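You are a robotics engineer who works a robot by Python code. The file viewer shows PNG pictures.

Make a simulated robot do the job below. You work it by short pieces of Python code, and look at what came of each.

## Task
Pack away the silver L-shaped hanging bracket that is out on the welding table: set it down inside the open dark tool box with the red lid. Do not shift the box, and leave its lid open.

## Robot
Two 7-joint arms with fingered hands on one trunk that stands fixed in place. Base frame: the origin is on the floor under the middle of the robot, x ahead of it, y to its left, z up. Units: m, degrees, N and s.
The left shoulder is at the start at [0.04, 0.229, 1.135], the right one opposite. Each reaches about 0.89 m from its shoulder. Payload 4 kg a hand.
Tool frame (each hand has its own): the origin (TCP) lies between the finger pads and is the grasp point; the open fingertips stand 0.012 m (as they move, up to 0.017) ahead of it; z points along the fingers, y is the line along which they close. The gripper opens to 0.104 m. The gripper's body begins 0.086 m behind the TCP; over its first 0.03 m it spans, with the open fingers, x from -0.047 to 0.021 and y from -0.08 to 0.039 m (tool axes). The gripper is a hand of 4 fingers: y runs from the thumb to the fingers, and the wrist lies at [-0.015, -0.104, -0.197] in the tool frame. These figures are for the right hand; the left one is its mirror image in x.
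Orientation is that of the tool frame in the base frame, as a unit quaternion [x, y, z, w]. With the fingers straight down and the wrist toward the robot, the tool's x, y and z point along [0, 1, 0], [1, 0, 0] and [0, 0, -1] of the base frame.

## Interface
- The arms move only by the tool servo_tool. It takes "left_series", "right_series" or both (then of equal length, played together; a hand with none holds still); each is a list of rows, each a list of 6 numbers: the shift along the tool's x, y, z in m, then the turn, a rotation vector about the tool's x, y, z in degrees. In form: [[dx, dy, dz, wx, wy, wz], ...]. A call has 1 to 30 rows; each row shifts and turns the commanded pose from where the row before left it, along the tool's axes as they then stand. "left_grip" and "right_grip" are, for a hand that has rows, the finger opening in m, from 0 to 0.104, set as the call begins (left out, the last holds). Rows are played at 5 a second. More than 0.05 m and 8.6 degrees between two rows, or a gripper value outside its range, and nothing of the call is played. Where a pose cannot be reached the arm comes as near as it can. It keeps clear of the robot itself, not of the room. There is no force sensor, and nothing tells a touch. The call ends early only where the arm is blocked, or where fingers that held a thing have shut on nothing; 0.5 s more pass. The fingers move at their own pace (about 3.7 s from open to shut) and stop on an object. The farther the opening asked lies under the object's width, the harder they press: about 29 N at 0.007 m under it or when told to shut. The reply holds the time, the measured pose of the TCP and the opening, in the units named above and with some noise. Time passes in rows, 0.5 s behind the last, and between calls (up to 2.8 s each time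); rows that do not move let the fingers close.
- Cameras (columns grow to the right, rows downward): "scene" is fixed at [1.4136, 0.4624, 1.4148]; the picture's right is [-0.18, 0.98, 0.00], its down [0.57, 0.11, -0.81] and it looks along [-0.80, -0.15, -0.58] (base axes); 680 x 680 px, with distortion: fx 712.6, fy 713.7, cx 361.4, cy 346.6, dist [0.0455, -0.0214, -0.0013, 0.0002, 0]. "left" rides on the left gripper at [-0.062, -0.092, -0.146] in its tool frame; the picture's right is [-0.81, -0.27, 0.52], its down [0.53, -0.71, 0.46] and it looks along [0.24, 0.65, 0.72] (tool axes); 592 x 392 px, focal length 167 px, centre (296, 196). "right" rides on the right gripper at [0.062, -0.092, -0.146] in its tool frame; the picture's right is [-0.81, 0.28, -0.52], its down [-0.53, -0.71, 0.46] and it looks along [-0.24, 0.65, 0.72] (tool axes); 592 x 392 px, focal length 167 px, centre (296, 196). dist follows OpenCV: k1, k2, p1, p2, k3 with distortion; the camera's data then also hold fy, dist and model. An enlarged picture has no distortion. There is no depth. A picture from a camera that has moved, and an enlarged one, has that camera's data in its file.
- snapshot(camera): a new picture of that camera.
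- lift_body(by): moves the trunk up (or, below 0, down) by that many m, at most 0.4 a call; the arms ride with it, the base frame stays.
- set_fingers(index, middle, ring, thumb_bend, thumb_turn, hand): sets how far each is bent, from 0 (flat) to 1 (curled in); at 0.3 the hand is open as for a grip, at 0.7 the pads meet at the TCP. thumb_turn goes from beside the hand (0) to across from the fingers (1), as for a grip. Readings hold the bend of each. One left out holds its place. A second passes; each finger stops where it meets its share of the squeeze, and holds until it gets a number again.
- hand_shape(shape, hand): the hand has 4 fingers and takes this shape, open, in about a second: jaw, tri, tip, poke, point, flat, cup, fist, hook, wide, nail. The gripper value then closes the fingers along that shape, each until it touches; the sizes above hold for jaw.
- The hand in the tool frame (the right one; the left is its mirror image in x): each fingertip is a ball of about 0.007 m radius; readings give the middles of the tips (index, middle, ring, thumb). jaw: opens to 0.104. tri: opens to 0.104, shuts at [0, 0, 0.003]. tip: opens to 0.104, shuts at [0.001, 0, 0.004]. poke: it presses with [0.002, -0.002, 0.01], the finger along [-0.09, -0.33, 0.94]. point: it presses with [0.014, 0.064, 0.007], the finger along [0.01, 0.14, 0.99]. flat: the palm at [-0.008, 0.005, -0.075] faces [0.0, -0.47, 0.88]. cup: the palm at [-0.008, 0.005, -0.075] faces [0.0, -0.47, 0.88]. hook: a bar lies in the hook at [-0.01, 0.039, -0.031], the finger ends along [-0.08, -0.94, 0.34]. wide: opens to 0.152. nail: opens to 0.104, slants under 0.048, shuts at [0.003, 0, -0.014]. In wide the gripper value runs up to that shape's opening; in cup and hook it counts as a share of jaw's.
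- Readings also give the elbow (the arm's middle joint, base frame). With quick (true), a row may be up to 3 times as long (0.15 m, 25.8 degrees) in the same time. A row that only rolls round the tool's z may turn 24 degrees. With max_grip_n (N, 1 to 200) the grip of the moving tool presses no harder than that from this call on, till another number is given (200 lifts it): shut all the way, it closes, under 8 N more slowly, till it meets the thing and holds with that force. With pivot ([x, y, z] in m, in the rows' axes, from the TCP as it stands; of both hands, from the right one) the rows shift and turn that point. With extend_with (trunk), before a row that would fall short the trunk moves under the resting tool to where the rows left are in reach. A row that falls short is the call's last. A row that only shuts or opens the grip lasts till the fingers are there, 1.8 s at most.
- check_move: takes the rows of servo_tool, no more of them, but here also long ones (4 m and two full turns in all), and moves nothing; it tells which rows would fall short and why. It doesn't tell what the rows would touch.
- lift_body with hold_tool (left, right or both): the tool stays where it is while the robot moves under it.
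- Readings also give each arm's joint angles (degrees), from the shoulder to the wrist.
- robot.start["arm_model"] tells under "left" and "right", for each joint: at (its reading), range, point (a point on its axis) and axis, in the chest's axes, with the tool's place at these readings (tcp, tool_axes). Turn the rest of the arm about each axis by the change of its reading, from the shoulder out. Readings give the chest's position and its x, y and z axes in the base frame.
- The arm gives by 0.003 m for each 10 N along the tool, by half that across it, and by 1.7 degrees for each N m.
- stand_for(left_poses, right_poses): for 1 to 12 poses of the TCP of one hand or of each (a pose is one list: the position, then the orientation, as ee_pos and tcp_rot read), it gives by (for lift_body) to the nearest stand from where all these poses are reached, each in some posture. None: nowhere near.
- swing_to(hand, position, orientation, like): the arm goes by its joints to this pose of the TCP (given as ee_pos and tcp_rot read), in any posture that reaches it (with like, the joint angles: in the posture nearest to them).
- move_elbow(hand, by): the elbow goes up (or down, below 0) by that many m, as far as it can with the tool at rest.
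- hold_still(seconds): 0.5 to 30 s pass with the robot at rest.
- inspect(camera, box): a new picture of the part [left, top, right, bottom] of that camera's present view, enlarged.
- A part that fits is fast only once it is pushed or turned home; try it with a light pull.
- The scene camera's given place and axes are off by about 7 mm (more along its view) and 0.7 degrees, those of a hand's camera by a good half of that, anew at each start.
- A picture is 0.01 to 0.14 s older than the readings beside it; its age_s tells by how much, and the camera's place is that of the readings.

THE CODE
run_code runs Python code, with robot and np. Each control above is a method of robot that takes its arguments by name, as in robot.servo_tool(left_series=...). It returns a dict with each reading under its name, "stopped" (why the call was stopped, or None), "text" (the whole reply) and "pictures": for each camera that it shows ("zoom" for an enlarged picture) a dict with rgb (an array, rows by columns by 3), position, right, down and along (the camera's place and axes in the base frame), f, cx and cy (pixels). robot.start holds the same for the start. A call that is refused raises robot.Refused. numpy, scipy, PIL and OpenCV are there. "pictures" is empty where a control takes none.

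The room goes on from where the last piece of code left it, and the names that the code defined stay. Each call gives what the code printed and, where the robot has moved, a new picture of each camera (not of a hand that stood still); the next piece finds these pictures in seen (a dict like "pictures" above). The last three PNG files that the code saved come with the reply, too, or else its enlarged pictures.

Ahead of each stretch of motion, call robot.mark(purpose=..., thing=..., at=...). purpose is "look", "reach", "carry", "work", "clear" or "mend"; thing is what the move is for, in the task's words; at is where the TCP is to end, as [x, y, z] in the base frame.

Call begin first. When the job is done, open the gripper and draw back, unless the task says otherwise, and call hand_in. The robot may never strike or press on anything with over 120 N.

Request:
begin()

```text
The code runs in /workdir/runs/start0.
t: 0.0
left_ee_pos: [0.4368, 0.3938, 1.1364]
left_tcp_rot: [0.707, 0.707, 0.0, -0.002]
left_finger_gap: 0.1037
left_shape: jaw
left_bend: [0.3, 0.3, 0.3, 0.3, 0.97]
left_fingertips: [[-0.0059, 0.058, 0.0027], [0.0119, 0.0581, 0.0038], [0.0273, 0.0598, -0.0002], [-0.0002, -0.0588, 0.001]]
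left_joint angles: [60.4, 69.7, -12.2, 119.7, 78.8, -109.3, 33.8]
left_elbow: [0.163, 0.55, 1.0976]
right_ee_pos: [0.6417, -0.0211, 1.1063]
right_tcp_rot: [0.707, 0.707, 0.0, 0.001]
right_finger_gap: 0.1036
right_shape: jaw
right_bend: [0.3, 0.3, 0.3, 0.3, 0.97]
right_fingertips: [[0.0056, 0.0575, 0.0026], [-0.0114, 0.0589, 0.0036], [-0.0283, 0.0591, 0.0003], [-0.0003, -0.0584, 0.0018]]
right_joint angles: [101.9, 16.6, -77.3, 80.0, -115.2, 90.2, -119.5]
right_elbow: [0.3706, -0.301, 1.209]
trunk travel left (down, up): [-0.34, 0.166]
chest position: [0.0148, 0.0005, 1.1333]
chest axes: [[0.9999, 0.0004, -0.0136], [-0.0004, 1.0, 0.0], [0.0136, 0.0, 0.9999]]
at 0 s; pictures: scene, right, left
```

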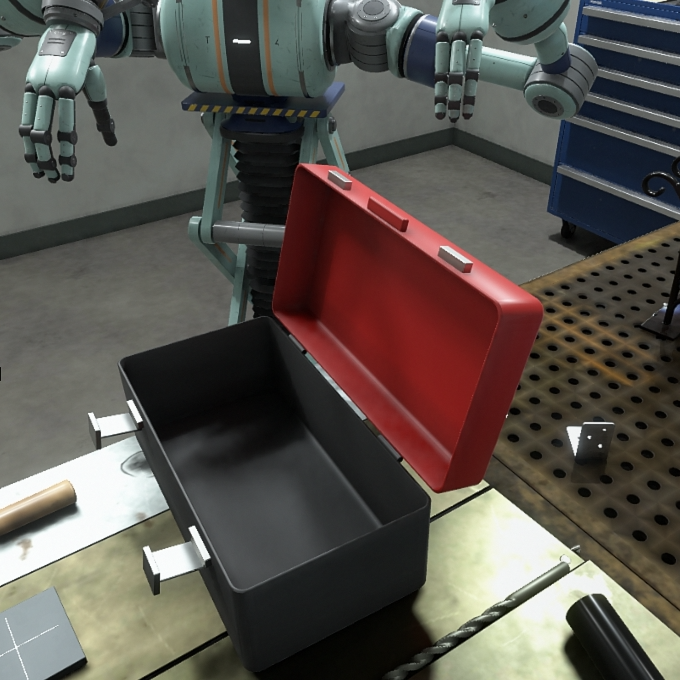

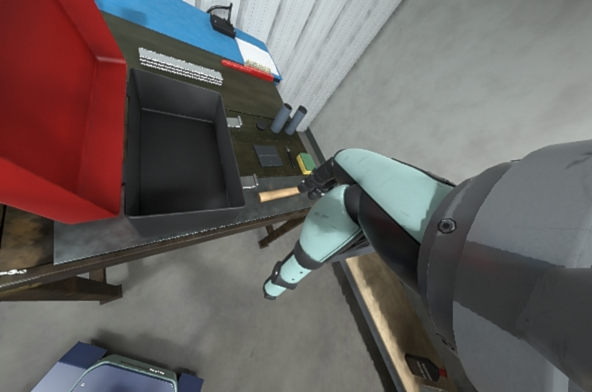

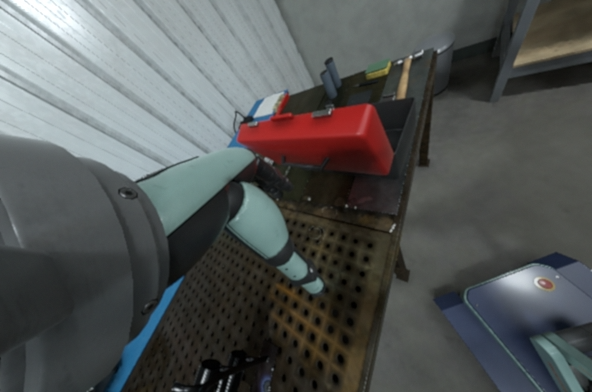

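```python
import numpy as np, cv2
from PIL import Image
print(robot.start.keys())
for k,p in robot.start['pictures'].items():
    print(k,{a:b for a,b in p.items() if a!='rgb'})
print(robot.start['arm_model'])
r=robot.inspect(camera='scene',box=[540,390,650,500])
print(r['text']); z=r['pictures']['zoom']; print({a:b for a,b in z.items() if a!='rgb'}, z['rgb'].shape)
Z1=z
```

```text
dict_keys(['stopped', 'text', 't', 'left_ee_pos', 'left_tcp_rot', 'left_finger_gap', 'left_shape', 'left_bend', 'left_fingertips', 'left_joint angles', 'left_elbow', 'right_ee_pos', 'right_tcp_rot', 'right_finger_gap', 'right_shape', 'right_bend', 'right_fingertips', 'right_joint angles', 'right_elbow', 'trunk travel left (down, up)', 'chest position', 'chest axes', 'pictures', 'arm_model'])
scene {'position': array([1.4136, 0.4624, 1.4148]), 'right': array([-0.1833,  0.9831,  0.    ]), 'down': array([ 0.5703,  0.1063, -0.8145]), 'along': array([-0.8008, -0.1493, -0.5801]), 'f': 712.6, 'cx': 361.4, 'cy': 346.6, 'fy': 713.7, 'dist': array([ 0.0455, -0.0214, -0.0013,  0.0002,  0.    ]), 'model': 'radial', 'age_s': 0.054}
right {'position': array([0.5489, 0.0409, 1.2536]), 'right': array([ 0.2757, -0.8096,  0.5182]), 'down': array([-0.7139, -0.5334, -0.4536]), 'along': array([ 0.6437, -0.2449, -0.725 ]), 'f': 167.3, 'cx': 296.0, 'cy': 196.0, 'age_s': 0.046}
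left {'position': array([0.3438, 0.3308, 1.281 ]), 'right': array([-0.2767, -0.8087, -0.519 ]), 'down': array([-0.715 ,  0.5341, -0.451 ]), 'along': array([ 0.642 ,  0.2463, -0.726 ]), 'f': 167.3, 'cx': 296.0, 'cy': 196.0, 'age_s': 0.045}
{'left': {'at': [60.4, 69.69, -12.18, 119.67, 78.78, -109.29, 33.79], 'range': [[-66.0, 170.0], [-23.0, 147.0], [-147.0, 147.0], [2.0, 144.0], [-164.0, 164.0], [-115.0, 115.0], [-172.0, 172.0]], 'point': [[0.0246, 0.1579, 0.0007], [0.0246, 0.2289, 0.0007], [0.056, 0.3258, -0.0166], [0.149, 0.5497, -0.0338], [0.208, 0.5201, 0.0483], [0.2959, 0.4069, 0.208], [0.3301, 0.4071, 0.1649]], 'axis': [[0.0, -1.0, 0.0], [0.4821, 0.0, 0.8761], [-0.3042, -0.9378, 0.1673], [0.7014, -0.3393, -0.6268], [-0.4095, 0.5278, -0.7441], [-0.4356, -0.8298, -0.3488], [-0.6212, -0.0033, 0.7836]], 'slides': [False, False, False, False, False, False, False], 'tcp': [0.4052, 0.3927, 0.0133], 'tool_axes': [[-0.0002, 1.0, 0.0041], [0.9997, 0.0001, 0.0245], [0.0245, 0.0041, -0.9997]]}, 'right': {'at': [101.95, 16.62, -77.25, 80.02, -115.16, 90.22, -119.5], 'range': [[-66.0, 170.0], [-23.0, 147.0], [-147.0, 147.0], [2.0, 144.0], [-164.0, 164.0], [-115.0, 115.0], [-172.0, 172.0]], 'point': [[0.0246, -0.158, 0.0007], [0.0246, -0.2289, 0.0007], [0.1212, -0.2585, 0.0225], [0.3534, -0.2991, 0.0818], [0.4188, -0.2247, 0.1179], [0.5008, -0.0378, 0.1842], [0.5351, -0.0379, 0.1412]], 'axis': [[0.0, -1.0, 0.0], [0.2203, 0.0, -0.9754], [0.9347, -0.2861, 0.2111], [-0.2765, -0.2114, 0.9375], [0.3822, 0.8708, 0.3091], [-0.6805, 0.4916, -0.5433], [0.6236, -0.0007, -0.7817]], 'slides': [False, False, False, False, False, False, False], 'tcp': [0.6106, -0.023, -0.0101], 'tool_axes': [[-0.0004, 1.0, -0.0012], [0.9996, 0.0004, 0.0276], [0.0276, -0.0012, -0.9996]]}}
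6.22 times; it has an f, cx and cy of its own
{'position': array([1.4136, 0.4624, 1.4148]), 'right': array([-0.1833,  0.9831,  0.    ]), 'down': array([ 0.5703,  0.1063, -0.8145]), 'along': array([-0.8008, -0.1493, -0.5801]), 'f': 4429.3, 'cx': -1103.5, 'cy': -268.7, 'age_s': 0.054} (680, 680, 3)
at 0 s; pictures: 002_zoom.png
```

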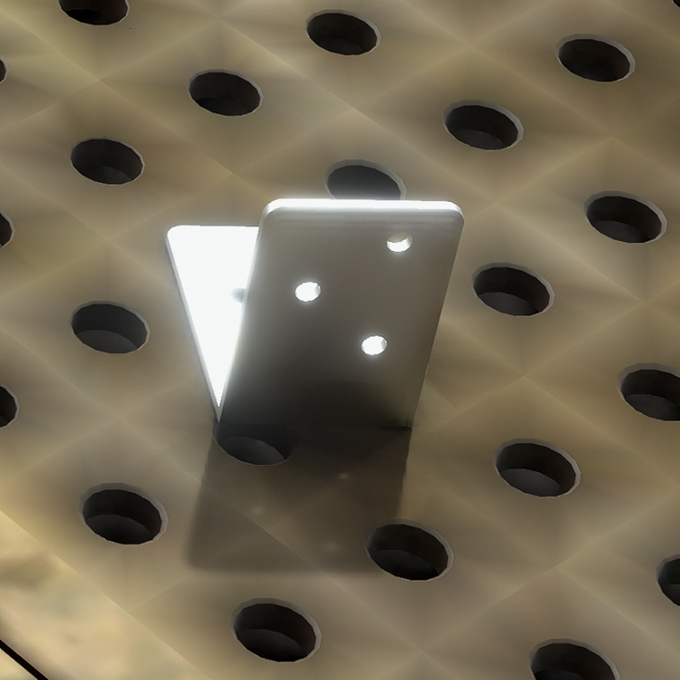

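```python
S0=robot.start['pictures']
ZL=robot.inspect(camera='left',box=[220,80,440,300])['pictures']['zoom']
ZR=robot.inspect(camera='right',box=[0,20,280,300])['pictures']['zoom']
ZS=robot.inspect(camera='scene',box=[60,130,600,670])['pictures']['zoom']
for z in (ZL,ZR,ZS): print({a:b for a,b in z.items() if a!='rgb'}, z['rgb'].shape)
```

```text
{'position': array([0.3438, 0.3308, 1.281 ]), 'right': array([-0.2767, -0.8087, -0.519 ]), 'down': array([-0.715 ,  0.5341, -0.451 ]), 'along': array([ 0.642 ,  0.2463, -0.726 ]), 'f': 298.1, 'cx': 235.4, 'cy': 206.7, 'age_s': 0.045} (392, 592, 3)
{'position': array([0.5489, 0.0409, 1.2536]), 'right': array([ 0.2757, -0.8096,  0.5182]), 'down': array([-0.7139, -0.5334, -0.4536]), 'along': array([ 0.6437, -0.2449, -0.725 ]), 'f': 234.2, 'cx': 414.4, 'cy': 246.4, 'age_s': 0.046} (392, 592, 3)
{'position': array([1.4136, 0.4624, 1.4148]), 'right': array([-0.1833,  0.9831,  0.    ]), 'down': array([ 0.5703,  0.1063, -0.8145]), 'along': array([-0.8008, -0.1493, -0.5801]), 'f': 902.8, 'cx': 379.0, 'cy': 273.0, 'age_s': 0.054} (680, 680, 3)
at 0 s; pictures: 003_zoom.png, 004_zoom.png, 005_zoom.png
```

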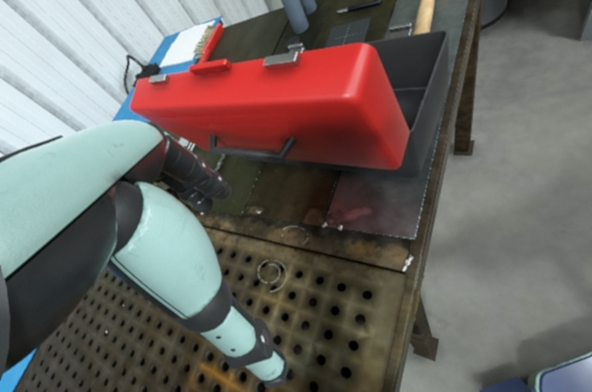

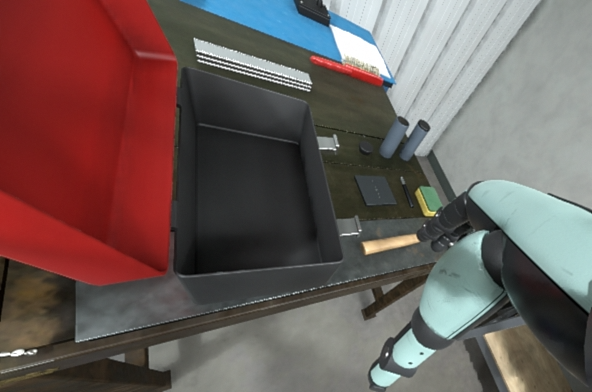

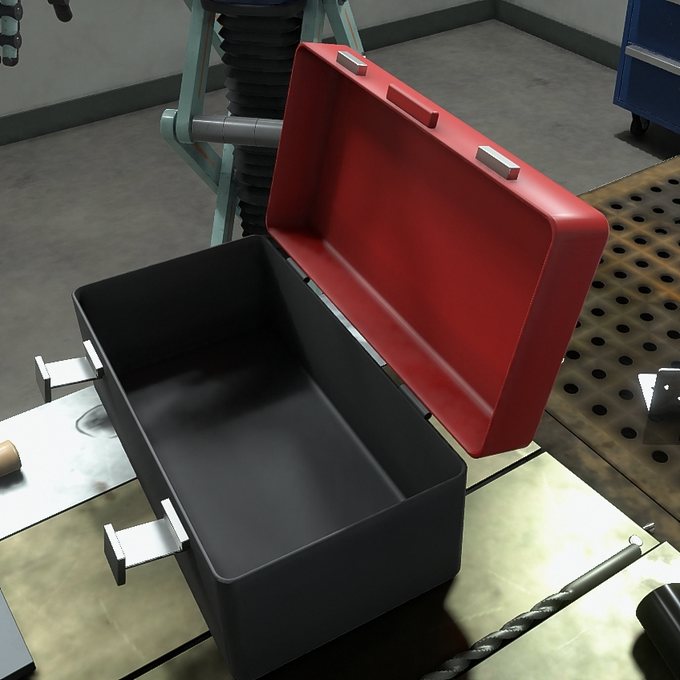

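```python
def ray(c,uv):
    u,v=uv
    if 'dist' in c:
        K=np.array([[c['f'],0,c['cx']],[0,c['fy'],c['cy']],[0,0,1]])
        x,y=cv2.undistortPoints(np.array([[[u,v]]],float),K,c['dist'])[0,0]
    else:
        x,y=(u-c['cx'])/c['f'],(v-c['cy'])/c['f']
    d=c['along']+x*c['right']+y*c['down']
    return np.array(c['position']),d/np.linalg.norm(d)
def tri(*obs):
    A=np.zeros((3,3));b=np.zeros(3);rs=[ray(c,uv) for c,uv in obs]
    for p,d in rs:
        M=np.eye(3)-np.outer(d,d);A+=M;b+=M@p
    x=np.linalg.solve(A,b)
    return x,[float(np.linalg.norm(np.cross(x-p,d))) for p,d in rs]
def onz(c,uv,z):
    p,d=ray(c,uv);return p+d*(z-p[2])/d[2]
def proj(c,X):
    X=np.array(X)-c['position']; x,y=X@c['right']/(X@c['along']),X@c['down']/(X@c['along'])
    if 'dist' in c:
        K=np.array([[c['f'],0,c['cx']],[0,c['fy'],c['cy']],[0,0,1]])
        return cv2.projectPoints(np.array([[x,y,1.]]),np.zeros(3),np.zeros(3),K,c['dist'])[0][0,0]
    return np.array([c['cx']+c['f']*x,c['cy']+c['f']*y])
np.set_printoptions(precision=4,suppress=True)
for n,a,b in [('near hinge',(264,235),(176,276)),('near right',(74,290),(342,261)),('far right',(222,583),(307,102)),('far hinge',(467,464),(182,67))]:
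    print(n,tri((ZS,a),(ZR,b)))
print('lid near top',tri((ZS,(303,43)),(ZL,(368,42))))
print('lid far top',tri((ZS,(556,220)),(ZL,(138,80))))
print('box near right',tri((ZS,(74,290)),(ZL,(446,31)),(ZR,(342,261))))
print('hammer end',tri((ZS,(12,455)),(ZR,(363,248))))
for z in (0.70,0.75,0.78,0.8,0.82,0.85):
    print(z,[onz(Z1,uv,z) for uv in [(217,428),(412,428),(168,228)]], onz(ZS,(460,575),z))
    H=[onz(Z1,uv,z) for uv in [(107,160),(225,92),(343,32),(483,125),(625,217),(513,290),(124,514),(277,630),(409,550),(537,468)]]
    print([round(np.linalg.norm(H[i]-H[i+1]),4) for i in range(len(H)-1)])
```

```text
near hinge (array([0.6268, 0.1879, 0.8786]), [0.00054947153531636, 0.0005494715353164364])
near right (array([0.759 , 0.0303, 0.8794]), [0.0009233724826589124, 0.0009233724826588893])
far right (array([1.0624, 0.2868, 0.8868]), [0.0015495163029523007, 0.0015495163029522342])
far hinge (array([0.9254, 0.4397, 0.8874]), [0.0013150793164723674, 0.0013150793164725366])
lid near top (array([0.5885, 0.227 , 1.0879]), [0.0066284839895513255, 0.006628483989551256])
lid far top (array([0.8861, 0.4821, 1.0909]), [0.003026620289575433, 0.003026620289575426])
box near right (array([0.7587, 0.0286, 0.8824]), [0.004009804965991212, 0.00497351145442457, 0.0012298288881480142])
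hammer end (array([0.882 , 0.0015, 0.7673]), [0.0017570270567192454, 0.0017570270567192345])
0.7 [array([0.6407, 0.6244, 0.7   ]), array([0.6326, 0.6681, 0.7   ]), array([0.5731, 0.6166, 0.7   ])] [0.8884 0.441  0.7   ]
[np.float64(0.0436), np.float64(0.0428), np.float64(0.044), np.float64(0.0418), np.float64(0.0432), np.float64(0.1308), np.float64(0.0429), np.float64(0.0424), np.float64(0.0439)]
0.75 [array([0.6948, 0.6131, 0.75  ]), array([0.6872, 0.6537, 0.75  ]), array([0.6319, 0.6058, 0.75  ])] [0.9251 0.4425 0.75  ]
[np.float64(0.0406), np.float64(0.0398), np.float64(0.0409), np.float64(0.0389), np.float64(0.0402), np.float64(0.1216), np.float64(0.0399), np.float64(0.0395), np.float64(0.0409)]
0.78 [array([0.7272, 0.6063, 0.78  ]), array([0.72  , 0.6451, 0.78  ]), array([0.6672, 0.5993, 0.78  ])] [0.9471 0.4434 0.78  ]
[np.float64(0.0387), np.float64(0.038), np.float64(0.0391), np.float64(0.0371), np.float64(0.0384), np.float64(0.1162), np.float64(0.0381), np.float64(0.0377), np.float64(0.039)]
0.8 [array([0.7489, 0.6017, 0.8   ]), array([0.7419, 0.6393, 0.8   ]), array([0.6907, 0.595 , 0.8   ])] [0.9618 0.444  0.8   ]
[np.float64(0.0375), np.float64(0.0368), np.float64(0.0378), np.float64(0.0359), np.float64(0.0372), np.float64(0.1125), np.float64(0.0369), np.float64(0.0365), np.float64(0.0378)]
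0.82 [array([0.7705, 0.5972, 0.82  ]), array([0.7637, 0.6336, 0.82  ]), array([0.7142, 0.5907, 0.82  ])] [0.9765 0.4446 0.82  ]
[np.float64(0.0363), np.float64(0.0356), np.float64(0.0366), np.float64(0.0348), np.float64(0.0359), np.float64(0.1088), np.float64(0.0357), np.float64(0.0353), np.float64(0.0366)]
0.85 [array([0.8029, 0.5904, 0.85  ]), array([0.7965, 0.6249, 0.85  ]), array([0.7495, 0.5842, 0.85  ])] [0.9986 0.4455 0.85  ]
[np.float64(0.0345), np.float64(0.0338), np.float64(0.0348), np.float64(0.033), np.float64(0.0341), np.float64(0.1033), np.float64(0.0339), np.float64(0.0335), np.float64(0.0347)]
at 0 s; pictures: none, as the robot has not moved
```

```python
ZH1=robot.inspect(camera='scene',box=[0,0,200,200])['pictures']['zoom']
ZH2=robot.inspect(camera='scene',box=[390,0,610,220])['pictures']['zoom']
ZH3=robot.inspect(camera='scene',box=[400,150,680,480])['pictures']['zoom']
```

```text
at 0 s; pictures: 006_zoom.png, 007_zoom.png, 008_zoom.png
```

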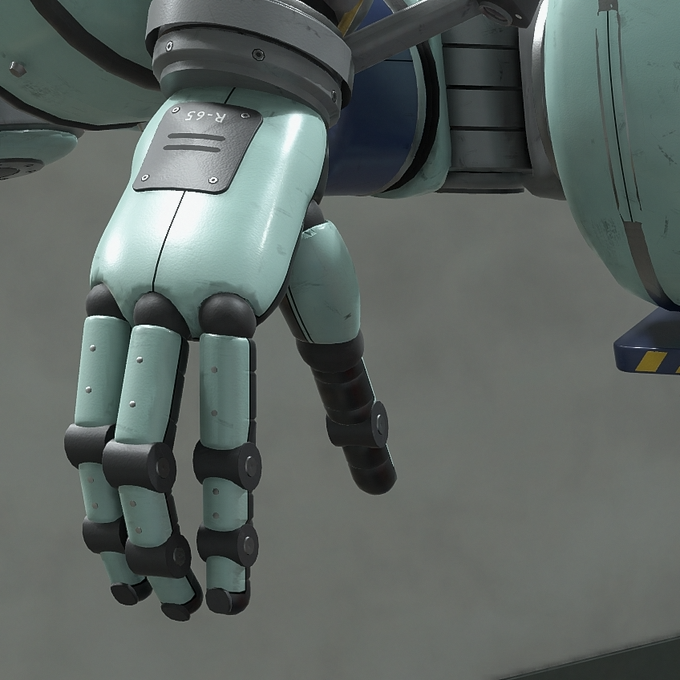

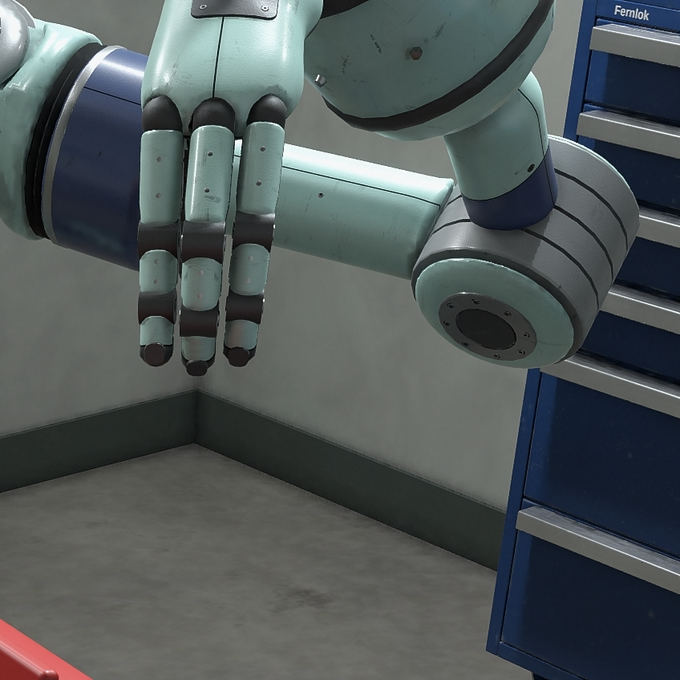

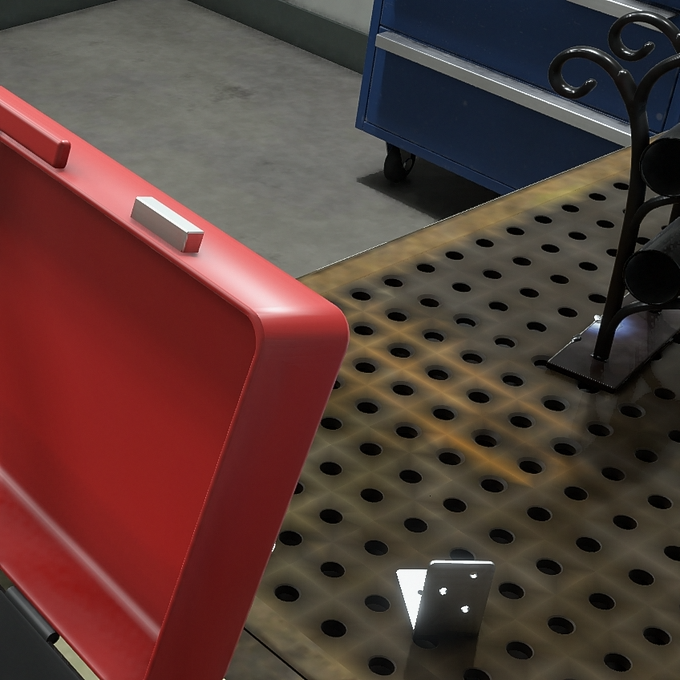

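```python
print(proj(S0['left'],[0.69,0.633,0.78]))
ZL2=robot.inspect(camera='left',box=[140,272,320,392])['pictures']['zoom']
ZL3=robot.inspect(camera='left',box=[300,85,450,200])['pictures']['zoom']
ZR2=robot.inspect(camera='right',box=[0,130,270,300])['pictures']['zoom']
```

```text
[275.6926 231.4206]
at 0 s; pictures: 009_zoom.png, 010_zoom.png, 011_zoom.png
```

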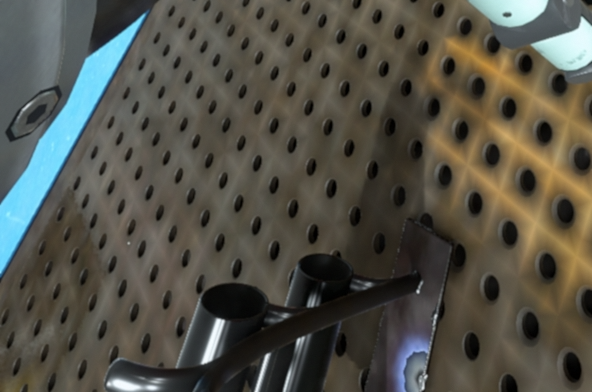

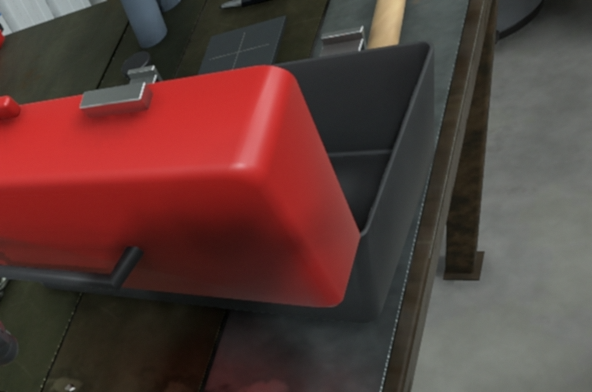

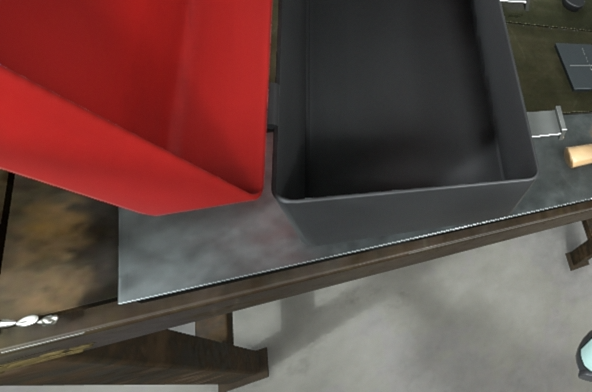

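```python
from scipy.spatial.transform import Rotation as R, Slerp
from scipy.optimize import least_squares
print('rack base corners',tri((ZH3,(614,390)),(ZL2,(407,219))),tri((ZH3,(547,363)),(ZL2,(454,245))))
print('rack post foot',tri((ZH3,(601,356)),(ZL2,(412,283))))
def abovexy(c,uv,xy):
    p,d=ray(c,uv); t=((np.array(xy)-p[:2])@d[:2])/(d[:2]@d[:2]); return p+t*d
f=tri((ZH3,(601,356)),(ZL2,(412,283)))[0]
for uv in [(638,110),(640,15),(552,70),(590,48)]: print(abovexy(ZH3,uv,f[:2]))
print('curl', tri((ZH3,(565,70)),(S0['left'],(178,388))))
a=onz(Z1,(217,428),.75);b=onz(Z1,(412,428),.75)
print('bracket top',abovexy(Z1,(265,210),a[:2]),abovexy(Z1,(466,212),b[:2]))
print('yaw',np.degrees(np.arctan2(-(b-a)[0],(b-a)[1])))
# check of scene camera on fingertips
st=robot.start
for h,Z in (('right',ZH1),('left',ZH2)):
    Rm=R.from_quat(st[h+'_tcp_rot']).as_matrix()
    print(h,[proj(Z,np.array(st[h+'_ee_pos'])+Rm@np.array(t)).round() for t in st[h+'_fingertips']])
print('lid back near bottom',tri((ZL3,(340,304)),(ZR2,(150,214))))
print('near hinge',tri((ZL3,(362,234)),(ZR2,(277,198)),(ZS,(264,235))))
print('lid top near front',tri((ZL3,(283,67)),(ZS,(302,44))))
print('lid top near back',tri((ZL3,(258,175)),(ZS,(348,47))))
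print('sheet corner',tri((ZL,(415,238)),(ZR2,(119,303))))
```

```text
rack base corners (array([0.3874, 0.7818, 0.7511]), [0.0015041996396671009, 0.0015041996396669478]) (array([0.3561, 0.7346, 0.7497]), [0.0023718425752841067, 0.0023718425752840837])
rack post foot (array([0.3425, 0.7795, 0.7547]), [0.0002935048639191624, 0.0002935048639191981])
[0.3363 0.7568 0.9638]
[0.3327 0.7414 1.0333]
[0.3242 0.6932 0.9849]
[0.3275 0.7149 1.0048]
curl (array([0.3538, 0.7076, 1.0206]), [0.02545827316519953, 0.02545827316519926])
bracket top [0.6946 0.6123 0.8112] [0.687  0.6528 0.8105]
yaw 10.561583465703736
right [array([220., 566.]), array([173., 567.]), array([124., 554.]), array([364., 449.])]
left [array([144., 330.]), array([187., 335.]), array([225., 328.]), array([182., 247.])]
lid back near bottom (array([0.5832, 0.2231, 0.8942]), [0.0025419331489765964, 0.0025419331489765573])
near hinge (array([0.6278, 0.183 , 0.8842]), [0.009257808334698523, 0.0028233072325317358, 0.007356615469561567])
lid top near front (array([0.5877, 0.2261, 1.0862]), [0.0061100650373549, 0.006110065037354981])
lid top near back (array([0.5529, 0.264 , 1.0716]), [0.00630890357453653, 0.00630890357453665])
sheet corner (array([0.5339, 0.2454, 0.7714]), [0.0026337213721096286, 0.0026337213721095713])
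at 0 s; pictures: none, as the robot has not moved
```

```python
ZF1=robot.inspect(camera='scene',box=[10,90,125,205])['pictures']['zoom']
ZF2=robot.inspect(camera='scene',box=[400,50,515,165])['pictures']['zoom']
ZL4=robot.inspect(camera='left',box=[240,215,420,335])['pictures']['zoom']
for h,Z in (('right',ZF1),('left',ZF2),('left',ZL4)):
    Rm=R.from_quat(st[h+'_tcp_rot']).as_matrix()
    print(h,[proj(Z,np.array(st[h+'_ee_pos'])+Rm@np.array(t)).round() for t in st[h+'_fingertips']])
```

```text
right [array([326., 455.]), array([243., 456.]), array([158., 434.]), array([576., 251.])]
left [array([215., 339.]), array([298., 349.]), array([371., 336.]), array([289., 182.])]
left [array([156., -90.]), array([123., -65.]), array([ 87., -52.]), array([243., 223.])]
at 0 s; pictures: 012_zoom.png, 013_zoom.png, 014_zoom.png
```

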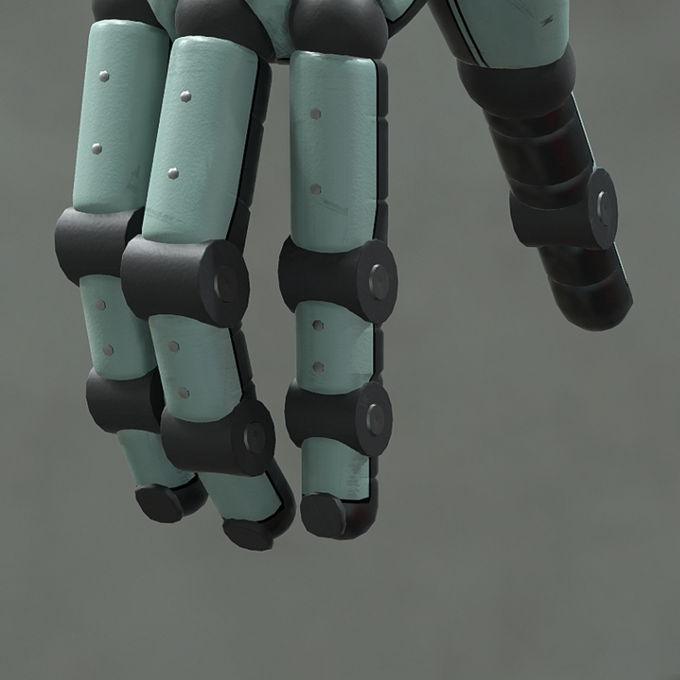

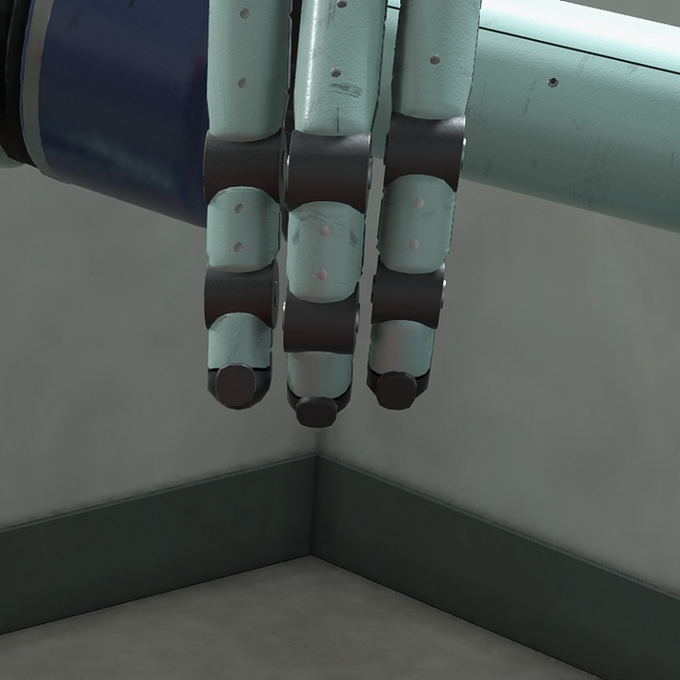

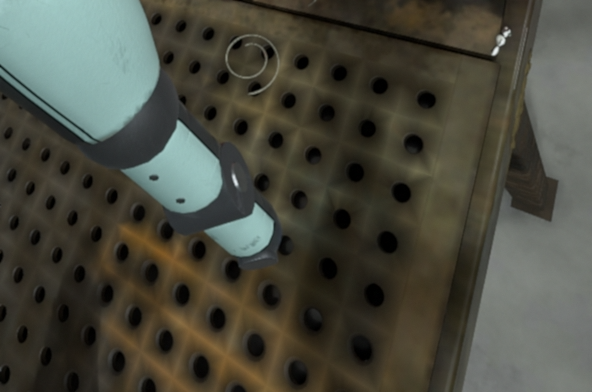

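```python
hl=[(426,100),(414,143),(401,192),(388,242),(374,294),(360,348),(380,85),(368,128),(355,172),(342,219),(328,268),(313,319),(297,372),(339,73),(327,113),(313,155),(299,199),(271,294),(255,344),(302,62),(289,100),(276,140),(262,182),(217,318),(200,367),(198,249),(182,293),(165,340),(150,272),(134,315),(118,361),(121,252),(105,293),(90,336)]
hs=[(107,160),(225,92),(343,32),(483,125),(596,58),(625,217),(513,290),(110,327),(124,514),(277,630),(409,550),(537,468)]
hs3=[(360,295),(393,282),(425,268),(455,256),(484,243),(513,230),(542,219),(570,208),(597,197),(363,330),(397,316),(430,302),(461,288),(491,275),(365,367),(400,352),(434,337),(467,322),(498,307),(367,407),(403,390),(438,374),(472,358),(370,449),(407,432),(443,414),(479,397),(373,495),(411,476),(449,458),(485,440),(376,547),(416,525),(454,505),(287,593),(330,569),(333,628),(381,665)]
PL=np.array([onz(ZL4,uv,.75) for uv in hl]); PS=np.array([onz(Z1,uv,.75) for uv in hs]+[onz(ZH3,uv,.75) for uv in hs3])
th=np.radians(40.5); U=np.array([[np.cos(th),np.sin(th)],[-np.sin(th),np.cos(th)]])
print(PL[0]); print(((PL[:,:2]-PL[0,:2])@U.T/0.04).round(2).tolist()); print(((PS[:,:2]-PL[0,:2])@U.T/0.04).round(2).tolist())
```

```text
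[0.4939 0.3542 0.75  ]
[[0.0, 0.0], [-0.06, 0.97], [-0.14, 2.03], [-0.22, 3.05], [-0.3, 4.06], [-0.38, 5.06], [1.04, 0.06], [0.95, 1.08], [0.88, 2.09], [0.79, 3.11], [0.71, 4.13], [0.63, 5.14], [0.57, 6.15], [2.06, 0.14], [1.97, 1.15], [1.91, 2.18], [1.83, 3.2], [1.63, 5.23], [1.56, 6.25], [3.06, 0.22], [2.99, 1.24], [2.9, 2.26], [2.82, 3.29], [2.57, 6.34], [2.51, 7.35], [3.68, 5.4], [3.61, 6.41], [3.54, 7.45], [4.64, 6.52], [4.56, 7.52], [4.45, 8.52], [5.68, 6.61], [5.6, 7.62], [5.47, 8.6]]
[[6.1, 2.65], [5.99, 3.65], [5.93, 4.65], [6.95, 4.73], [6.85, 5.76], [7.92, 4.83], [8.04, 3.83], [7.15, 1.71], [8.25, 0.8], [9.24, 0.9], [9.17, 1.89], [9.08, 2.9], [-0.35, 8.08], [-0.4, 9.09], [-0.5, 10.13], [-0.56, 11.11], [-0.67, 12.12], [-0.78, 13.16], [-0.82, 14.16], [-0.88, 15.17], [-0.95, 16.17], [0.76, 7.17], [0.7, 8.18], [0.63, 9.19], [0.53, 10.2], [0.46, 11.18], [1.83, 6.26], [1.77, 7.26], [1.7, 8.27], [1.61, 9.29], [1.5, 10.3], [2.9, 5.34], [2.81, 6.35], [2.74, 7.35], [2.66, 8.37], [3.94, 4.47], [3.89, 5.44], [3.8, 6.45], [3.73, 7.47], [5.0, 3.58], [4.93, 4.55], [4.88, 5.54], [4.81, 6.53], [6.09, 2.65], [6.0, 3.65], [5.93, 4.63], [6.23, 0.58], [6.13, 1.59], [7.24, 0.69], [8.24, 0.78]]
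at 0 s; pictures: none, as the robot has not moved
```

```python
th=np.radians(45); U=np.array([[np.cos(th),np.sin(th)],[-np.sin(th),np.cos(th)]])
IL=((PL[:,:2]-PL[0,:2])@U.T/0.0408); IS=((PS[:,:2]-PL[0,:2])@U.T/0.0408)
print(np.abs(IL-IL.round()).max(0),(IS-IS.round()).mean(0),(IS-IS.round()).std(0))
IL=IL.round();IS=IS.round()
def adj(c,p):
    c=dict(c);Rm=R.from_rotvec(p[3:6]).as_matrix()
    c['position']=c['position']+p[:3]
    for k in('right','down','along'):c[k]=Rm@c[k]
    return c
def tips(st,h):
    Rm=R.from_quat(st[h+'_tcp_rot']).as_matrix();return [np.array(st[h+'_ee_pos'])+Rm@np.array(t) for t in st[h+'_fingertips']]
tr,tl=tips(st,'right'),tips(st,'left')
shared=[[('s',ZS,(264,235)),('r',ZR2,(277,198)),('l',ZL3,(362,234))],
 [('s',ZS,(74,290)),('r',ZR,(342,261)),('l',ZL3,(430,42))],
 [('s',ZS,(222,583)),('r',ZR,(307,102))],[('s',ZS,(467,464)),('r',ZR,(182,67))],
 [('s',ZH3,(614,390)),('l',ZL2,(407,219))]]
X0=[tri(*[(c,uv) for _,c,uv in s])[0] for s in shared]
def res(p):
    P={'s':p[:6],'l':p[6:12],'r':p[12:18]};o=p[18:21];t=p[21];pit=p[22];r=[]
    r+=list(P['s'][:3]/0.006)+list(P['s'][3:]/0.009)
    for k in 'lr': r+=list(P[k][:3]/0.003)+list(P[k][3:]/0.005)
    e=lambda k,c,X,uv,s:list((proj(adj(c,P[k]),X)-uv)/s)
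    G=lambda ij:o+pit*np.array([ij[0]*np.cos(t)-ij[1]*np.sin(t),ij[0]*np.sin(t)+ij[1]*np.cos(t),0])
    for ij,uv in zip(IL,hl): r+=e('l',ZL4,G(ij),uv,1.5)
    for n,(ij,uv) in enumerate(zip(IS,hs+hs3)): r+=e('s',Z1 if n<len(hs) else ZH3,G(ij),uv,2)
    for X,uv in zip(tr,[(342,502),(262,512),(175,487),(594,296)]): r+=e('s',ZF1,X,uv,7)
    for X,uv in zip(tl,[(239,378),(319,390),(399,375)]): r+=e('s',ZF2,X,uv,7)
    r+=e('l',ZL4,tl[3],(251,230),5)
    for n,s in enumerate(shared):
        for k,c,uv in s: r+=e(k,c,p[23+3*n:26+3*n],uv,2.5)
    return np.array(r)
p0=np.r_[np.zeros(18),PL[0],th,0.04,np.ravel(X0)]
sol=least_squares(res,p0);p=sol.x;print(sol.cost,len(sol.fun));print(p[:6],p[6:12],p[12:18],p[18:23]);print(p[23:].reshape(-1,3))
print('sd',np.sqrt(np.diag(np.linalg.inv(sol.jac.T@sol.jac)))[18:23])
CS,CL0,CR0=p[:6],p[6:12],p[12:18];zt=p[20]
Z=adj(Z1,CS)
a=onz(Z,(217,428),zt);b=onz(Z,(412,428),zt);print(a,b,onz(Z,(166,227),zt+.003))
print('bracket top',abovexy(Z,(265,210),a[:2]),abovexy(Z,(466,212),b[:2]))
print('yaw',np.degrees(np.arctan2(-(b-a)[0],(b-a)[1])))
print('lid back near bottom',tri((adj(ZL3,CL0),(340,304)),(adj(ZR2,CR0),(150,214))))
print('lid top near front',tri((adj(ZL3,CL0),(283,67)),(adj(ZS,CS),(302,44))))
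print('lid top near back',tri((adj(ZL3,CL0),(258,175)),(adj(ZS,CS),(348,47))))
print('lid far top',tri((adj(ZS,CS),(556,220)),(adj(ZL,CL0),(138,80))))
print('handle',tri((adj(ZS,CS),(556,220)),(adj(ZL,CL0),(138,80))))
print('floor far hinge corner', tri((adj(ZR,CR0),(198,125)),(adj(ZS,CS),(455,565))))
bx=p[23:].reshape(-1,3)
print('floor', abovexy(adj(ZR,CR0),(198,125),bx[3,:2]),abovexy(adj(ZL3,CL0),(388,153),bx[1,:2]), abovexy(adj(ZS,CS),(460,577),bx[3,:2]))
```

```text
[0.0631 0.0431] [0.2124 0.0212] [0.0726 0.0866]
27.772976740070455 226
[-0.005  -0.002  -0.004  -0.0082  0.0101  0.002 ] [ 0.0022  0.0023 -0.0009 -0.0006 -0.0001  0.0002] [-0.0004 -0.0009  0.     -0.0008 -0.0003  0.0022] [0.4942 0.3556 0.7598 0.7863 0.04  ]
[[0.6249 0.1807 0.8927]
 [0.7561 0.0295 0.8897]
 [1.0546 0.2824 0.8919]
 [0.9185 0.4331 0.8926]
 [0.3885 0.7694 0.7644]]
sd [0.0017 0.001  0.0016 0.0032 0.0001]
[0.6913 0.6025 0.7598] [0.6841 0.6425 0.7598] [0.6318 0.5943 0.7628]
bracket top [0.6913 0.6023 0.8199] [0.684  0.6422 0.8193]
yaw 10.311354332351888
lid back near bottom (array([0.5843, 0.2242, 0.8924]), [0.0006895125126228475, 0.0006895125126226941])
lid top near front (array([0.5854, 0.2259, 1.0918]), [0.0007690902168502935, 0.0007690902168503793])
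lid top near back (array([0.55  , 0.2633, 1.078 ]), [0.001211207587367505, 0.0012112075873674823])
lid far top (array([0.8776, 0.4789, 1.093 ]), [0.00037813144296450197, 0.0003781314429646126])
handle (array([0.8776, 0.4789, 1.093 ]), [0.00037813144296450197, 0.0003781314429646126])
floor far hinge corner (array([0.9229, 0.4282, 0.7742]), [0.0018667831693012875, 0.0018667831693013124])
floor [0.9244 0.4273 0.7728] [0.7752 0.0595 0.7783] [0.9184 0.4344 0.755 ]
at 0 s; pictures: none, as the robot has not moved
```

```python
AM=robot.start['arm_model']
def fk(h,q,cp=None,ca=None):
    m=AM[h];Rm=np.eye(3);t=np.zeros(3);pts=[]
    for i in range(7):
        pt=np.array(m['point'][i]);ax=np.array(m['axis'][i]);ax=ax/np.linalg.norm(ax)
        pts.append(Rm@pt+t)
        Ri=R.from_rotvec(ax*np.radians(q[i]-m['at'][i])).as_matrix()
        t=t+Rm@(pt-Ri@pt);Rm=Rm@Ri
    tcp=Rm@np.array(m['tcp'])+t;T=Rm@np.array(m['tool_axes']).T
    cp=np.array(st['chest position']) if cp is None else np.array(cp);C=np.array(st['chest axes'] if ca is None else ca).T
    return np.array(pts)@C.T+cp,C@tcp+cp,C@T
for h in('left','right'):
    pts,tcp,T=fk(h,st[h+'_joint angles']);print(h,pts,tcp,st[h+'_ee_pos'],T)
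    Z=adj(ZH2 if h=='left' else ZH1,CS)
    for s in np.linspace(0,1,9):
        X=pts[3]+s*(pts[5]-pts[3]);print(round(s,2),proj(Z,X).round(),round(Z['f']/((X-Z['position'])@Z['along'])/100,1),'px/cm')
R0=np.array([[0,1,0],[1,0,0],[0,0,-1.]]).T
def ori(yaw,fw=0,side=0):
    # fw: fingers lean forward; side: wrist leans to the right
    return R.from_euler('z',yaw,degrees=True).as_matrix()@R.from_euler('y',-fw,degrees=True).as_matrix()@R.from_euler('x',side,degrees=True).as_matrix()@R0
Q=lambda M:R.from_matrix(M).as_quat().tolist()
for fw in(0,5,10,15):
    for side in (0,10,20,30):
        r=robot.stand_for(left_poses=[[0.687,0.619,0.80]+Q(ori(10.3,fw,side))]);print(fw,side,r['text'][:150])
```

```text
left [[0.0393 0.1584 1.1337]
 [0.0393 0.2294 1.1337]
 [0.0704 0.3263 1.1159]
 [0.1631 0.5503 1.0975]
 [0.2232 0.5206 1.1788]
 [0.3133 0.4074 1.3372]
 [0.3469 0.4076 1.2936]] [0.4198 0.3933 1.141 ] [0.4368, 0.3938, 1.1364] [[-0.0002  0.9999  0.0104]
 [ 1.      0.0002  0.0045]
 [ 0.0045  0.0104 -0.9999]]
0.0 [521. 245.] 19.0 px/cm
0.12 [495. 193.] 19.5 px/cm
0.25 [468. 138.] 20.0 px/cm
0.38 [440.  80.] 20.5 px/cm
0.5 [410.  19.] 21.1 px/cm
0.62 [378. -45.] 21.7 px/cm
0.75 [ 345. -114.] 22.3 px/cm
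0.88 [ 309. -186.] 23.0 px/cm
1.0 [ 271. -264.] 23.8 px/cm
right [[ 0.0395 -0.1575  1.1337]
 [ 0.0395 -0.2284  1.1337]
 [ 0.1364 -0.2579  1.1541]
 [ 0.3695 -0.2983  1.21  ]
 [ 0.4354 -0.2239  1.245 ]
 [ 0.5183 -0.0369  1.31  ]
 [ 0.552  -0.037   1.2665]] [ 0.6254 -0.0223  1.1141] [0.6417, -0.0211, 1.1063] [[-0.0006  0.9999  0.0136]
 [ 1.      0.0006 -0.002 ]
 [-0.002   0.0136 -0.9999]]
0.0 [-35.  42.] 22.9 px/cm
0.12 [-0. 20.] 23.5 px/cm
0.25 [36. -2.] 24.1 px/cm
0.38 [ 74. -26.] 24.8 px/cm
0.5 [114. -51.] 25.5 px/cm
0.62 [156. -78.] 26.2 px/cm
0.75 [ 201. -106.] 27.0 px/cm
0.88 [ 249. -136.] 27.8 px/cm
1.0 [ 300. -168.] 28.7 px/cm
0 0 by: None
0 10 by: None
0 20 by: None
0 30 by: None
5 0 by: None
5 10 by: None
5 20 by: -0.1
5 30 by: -0.1
10 0 by: None
10 10 by: -0.1
10 20 by: -0.1
10 30 by: -0.1
15 0 by: -0.1
15 10 by: -0.1
15 20 by: -0.1
15 30 by: -0.2
at 0 s; pictures: scene
```

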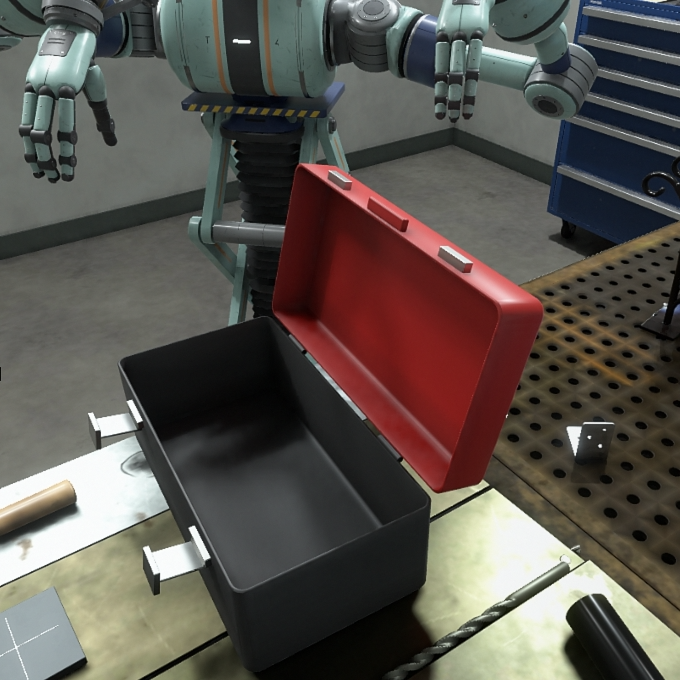

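```python
for h in('left','right'):
    pts,tcp,T=fk(h,st[h+'_joint angles']);pts=pts+np.array(st[h+'_ee_pos'])-tcp
    Z=adj(ZH2 if h=='left' else ZH1,CS)
    for s in np.linspace(0,1,5):
        X=pts[4]+s*(pts[5]-pts[4]);print(h,round(s,2),proj(Z,X).round(),round(Z['f']/((X-Z['position'])@Z['along'])/100,1),'px/cm')
# reach of wrist versus elbow angle
for e in (2,10,20,30,40):
    q=np.array(st['left_joint angles']);q[3]=e;pts=fk('left',q)[0];print(e,np.linalg.norm(pts[5]-pts[1]))
bu=((bx[3]-bx[0])+(bx[2]-bx[1]))[:2];bu/=np.linalg.norm(bu);bv=np.array([bu[1],-bu[0]]);bc=bx[:4,:2].mean(0)
def tob(X):
    X=np.atleast_2d(X);return np.c_[(X[:,:2]-bc)@bu,(X[:,:2]-bc)@bv,X[:,2]]
print(bu,bc,tob(bx[:4]),tob([[0.5843,0.2242,0.8924],[0.5854,0.2259,1.0918],[0.55,0.2633,1.078],[0.8776,0.4789,1.093]]))
```

```text
left 0.0 [489. 120.] 20.8 px/cm
left 0.25 [440.  38.] 21.5 px/cm
left 0.5 [387. -50.] 22.3 px/cm
left 0.75 [ 331. -145.] 23.1 px/cm
left 1.0 [ 270. -248.] 24.0 px/cm
right 0.0 [-8. 12.] 25.1 px/cm
right 0.25 [ 58. -21.] 26.0 px/cm
right 0.5 [128. -57.] 26.9 px/cm
right 0.75 [203. -95.] 27.9 px/cm
right 1.0 [ 285. -136.] 29.0 px/cm
2 0.6608767374242831
10 0.6627133263849656
20 0.6604777727939469
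30 0.6532252383607483
40 0.6410112666046691
[0.7606 0.6492] [0.8385 0.2314] [[-0.1954 -0.1001  0.8927]
 [-0.1938  0.1001  0.8897]
 [ 0.1974  0.1015  0.8919]
 [ 0.1918 -0.1015  0.8926]] [[-0.198  -0.1595  0.8924]
 [-0.1961 -0.1601  1.0918]
 [-0.1987 -0.2116  1.078 ]
 [ 0.1904 -0.1628  1.093 ]]
at 0 s; pictures: none, as the robot has not moved
```

```python
def sdbox(P,c,h):
    d=np.abs(P-c)-h;return np.linalg.norm(np.maximum(d,0),axis=1)+np.minimum(d.max(1),0)
def d_walls(X):
    P=tob(X);zc,zh=0.826,0.067
    return np.min([sdbox(P,[s*0.198,0,zc],[0.003,0.105,zh]) for s in(-1,1)]+[sdbox(P,[0,s*0.103,zc],[0.2,0.003,zh]) for s in(-1,1)],0)
def d_lid(X):
    P=tob(X)-[0,-0.106,0.897];a=np.radians(15)
    P=np.c_[P[:,0],-P[:,1]*np.cos(a)-P[:,2]*np.sin(a),-P[:,1]*np.sin(a)+P[:,2]*np.cos(a)]
    return np.min([sdbox(P,[0,0.029,0.105],[0.202,0.03,0.107]),sdbox(P,[0,0.075,0.105],[0.08,0.025,0.012]),sdbox(P,[0,0.015,0.215],[0.14,0.012,0.01])],0)
def seg(a,b,r0,r1,n=6):
    s=np.linspace(0,1,n)[:,None];return np.c_[np.array(a)*(1-s)+np.array(b)*s,r0*(1-s)+r1*s]
def handS(gap=0.04,mirror=False):
    g=gap/2+0.007
    L=[seg((0.015,-0.104,-0.197),(0.015,-0.062,-0.145),.045,.038)]
    for x,xt in((-0.007,-0.006),(0.014,0.011),(0.034,0.027)):
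        L+=[seg((x*.7+.004,-0.045,-0.12),(x,0.015,-0.08),.018,.014),seg((x,0.02,-0.075),(x,0.035+g*.45,-0.035),.011,.011),seg((x,0.035+g*.45,-0.035),(xt,g,0.003),.011,.008)]
    L+=[seg((-0.003,-0.04,-0.105),(-0.003,-0.03-g*.4,-0.05),.018,.015),seg((-0.003,-0.03-g*.4,-0.05),(0,-g,0.003),.013,.008),seg((-0.062,-0.092,-0.146),(-0.066,-0.102,-0.158),.022,.022,2),seg((-0.062,-0.092,-0.146),(0,-0.07,-0.15),.01,.01,4)]
    S=np.vstack(L)
    if mirror:S[:,0]*=-1
    return S
CH_A=R.from_euler('y',0.026).as_matrix().T; CH_P=np.array([0.0315,0.001,1.133])
def armS(h,q,dz):
    pts,tcp,T=fk(h,q,CH_P+[0,0,dz],CH_A)
    b=pts[4]+0.28*(pts[5]-pts[4])
    return np.vstack([seg(pts[1],pts[3],.05,.04),seg(pts[3],pts[3],.065,.065,1),seg(pts[3],b,.03,.03),seg(b,pts[5],.06,.048,8)]),pts
def toW(S,p,M): return np.c_[S[:,:3]@M.T+p,S[:,3]]
def ik(h,p,M,dz,q0,w=1e-3):
    lo,hi=np.array(AM[h]['range']).T;q0=np.clip(q0,lo+1e-3,hi-1e-3)
    def f(q):
        _,t,T=fk(h,q,CH_P+[0,0,dz],CH_A)
        return np.r_[(t-p)*100,R.from_matrix(T@M.T).as_rotvec()*20,(q-q0)*w]
    s=least_squares(f,q0,bounds=(lo,hi));return s.x,np.linalg.norm(s.fun[:6])/100
def brS():
    # bracket frame: origin on table under the upright leg's middle; x away from the flat leg
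    return np.array([[x,y,z,0.002] for y in(-.02,.02) for x,z in((0,0),(0,.03),(0,.06),(-.03,0),(-.0585,0))])
def fromb(u,v,z): return np.r_[bc+u*bu+v*bv,z]
HS=handS()
for fw,side in((15,0),(12,5),(10,10),(7,15),(5,20),(2,25),(0,0),(5,0),(5,10)):
    Mg=ori(10.3,fw,side);Wg=np.array([0.687,0.619,0.80])+Mg@[0.015,-0.104,-0.197]
    sh=np.array([0.056,0.23,1.033]);best=[]
    for yaw in range(-10,51,5):
        M=ori(yaw,fw,side)
        for u in np.arange(-0.13,-0.03,0.01):
            for v in np.arange(-0.02,0.061,0.01):
                P=fromb(u,v,0.805);W=P+M@[0.015,-0.104,-0.197];d=np.linalg.norm(W-sh)
                if d>0.652: continue
                S=toW(HS,P,M);B=toW(brS(),P-[0,0,.04],R.from_euler('z',yaw,degrees=True).as_matrix())
                off=np.sqrt(0.333**2-(d/2)**2);n=np.cross([0,0,1],(W-sh)/d);E=(W+sh)/2+off*(0.7*n+[0,0,-0.7])
                F=seg(W+(E-W)*0.49,W,.06,.048,8)
                c=[(d_walls(S[:,:3])-S[:,3]).min(),(d_walls(B[:,:3])).min(),(d_lid(F[:,:3])-F[:,3]).min(),(d_walls(F[:,:3])-F[:,3]).min()]
                best.append((min(c),yaw,u,v,d,*c))
    best.sort(reverse=True);print(fw,side,'grasp reach',round(np.linalg.norm(Wg-sh),3),np.array(best[0]).round(3))
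```

```text
15 0 grasp reach 0.614 [ 0.011 50.    -0.06   0.     0.648  0.011  0.071  0.012  0.027]
12 5 grasp reach 0.613 [ 0.011 25.    -0.08   0.05   0.646  0.011  0.031  0.018  0.036]
10 10 grasp reach 0.611 [ 0.011 20.    -0.09   0.04   0.639  0.011  0.041  0.018  0.041]
7 15 grasp reach 0.612 [ 0.015 15.    -0.09   0.03   0.64   0.015  0.044  0.015  0.043]
5 20 grasp reach 0.612 [ 0.015 10.    -0.09   0.03   0.645  0.015  0.044  0.02   0.045]
2 25 grasp reach 0.616 [ 0.015  5.    -0.09   0.03   0.651  0.015  0.046  0.026  0.046]
0 0 grasp reach 0.653 [ 0.018 40.    -0.11   0.03   0.647  0.024  0.026  0.018  0.057]
5 0 grasp reach 0.639 [ 0.018 35.    -0.1    0.04   0.644  0.018  0.035  0.019  0.049]
5 10 grasp reach 0.624 [ 0.018 20.    -0.1    0.04   0.645  0.018  0.033  0.021  0.05 ]
at 0 s; pictures: none, as the robot has not moved
```

```python
def rows_between(poses):
    out=[]
    for (p0,M0),(p1,M1) in zip(poses[:-1],poses[1:]):
        out.append(np.r_[M0.T@(np.array(p1)-p0),np.degrees(R.from_matrix(M0.T@M1).as_rotvec())].tolist())
    return out
def pose(st,h): return np.array(st[h+'_ee_pos']),R.from_quat(st[h+'_tcp_rot']).as_matrix()
PL0=pose(st,'left');PR0=pose(st,'right')
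for fw,side in((0,0),(5,0),(0,10),(5,10),(0,20),(5,20)):
    M=ori(10.3,fw,side);P=np.array([0.687,0.619,0.90])
    r=robot.check_move(left_series=rows_between([PL0,(P+[0,0,.1],M),(P,M)]))
    print(fw,side,round(np.linalg.norm(P+M@[0.015,-0.104,-0.197]-[0.056,0.23,1.133]),3),r['text'])
```

```text
0 0 0.653 every row is in reach
left fingertips at the last pose, as now bent (base frame): [[0.743, 0.623, 0.897], [0.741, 0.64, 0.897], [0.739, 0.657, 0.901], [0.627, 0.608, 0.898]]
5 0 0.639 every row is in reach
left fingertips at the last pose, as now bent (base frame): [[0.743, 0.623, 0.903], [0.741, 0.64, 0.902], [0.738, 0.657, 0.906], [0.627, 0.608, 0.893]]
0 10 0.639 every row is in reach
left fingertips at the last pose, as now bent (base frame): [[0.743, 0.623, 0.896], [0.741, 0.64, 0.898], [0.739, 0.656, 0.905], [0.626, 0.608, 0.898]]
5 10 0.624 every row is in reach
left fingertips at the last pose, as now bent (base frame): [[0.743, 0.623, 0.902], [0.741, 0.64, 0.904], [0.738, 0.656, 0.911], [0.627, 0.608, 0.893]]
0 20 0.627 every row is in reach
left fingertips at the last pose, as now bent (base frame): [[0.742, 0.624, 0.896], [0.741, 0.64, 0.9], [0.739, 0.655, 0.91], [0.626, 0.609, 0.898]]
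5 20 0.612 every row is in reach
left fingertips at the last pose, as now bent (base frame): [[0.743, 0.624, 0.901], [0.74, 0.64, 0.906], [0.738, 0.655, 0.915], [0.627, 0.609, 0.893]]
at 0 s; pictures: scene
```

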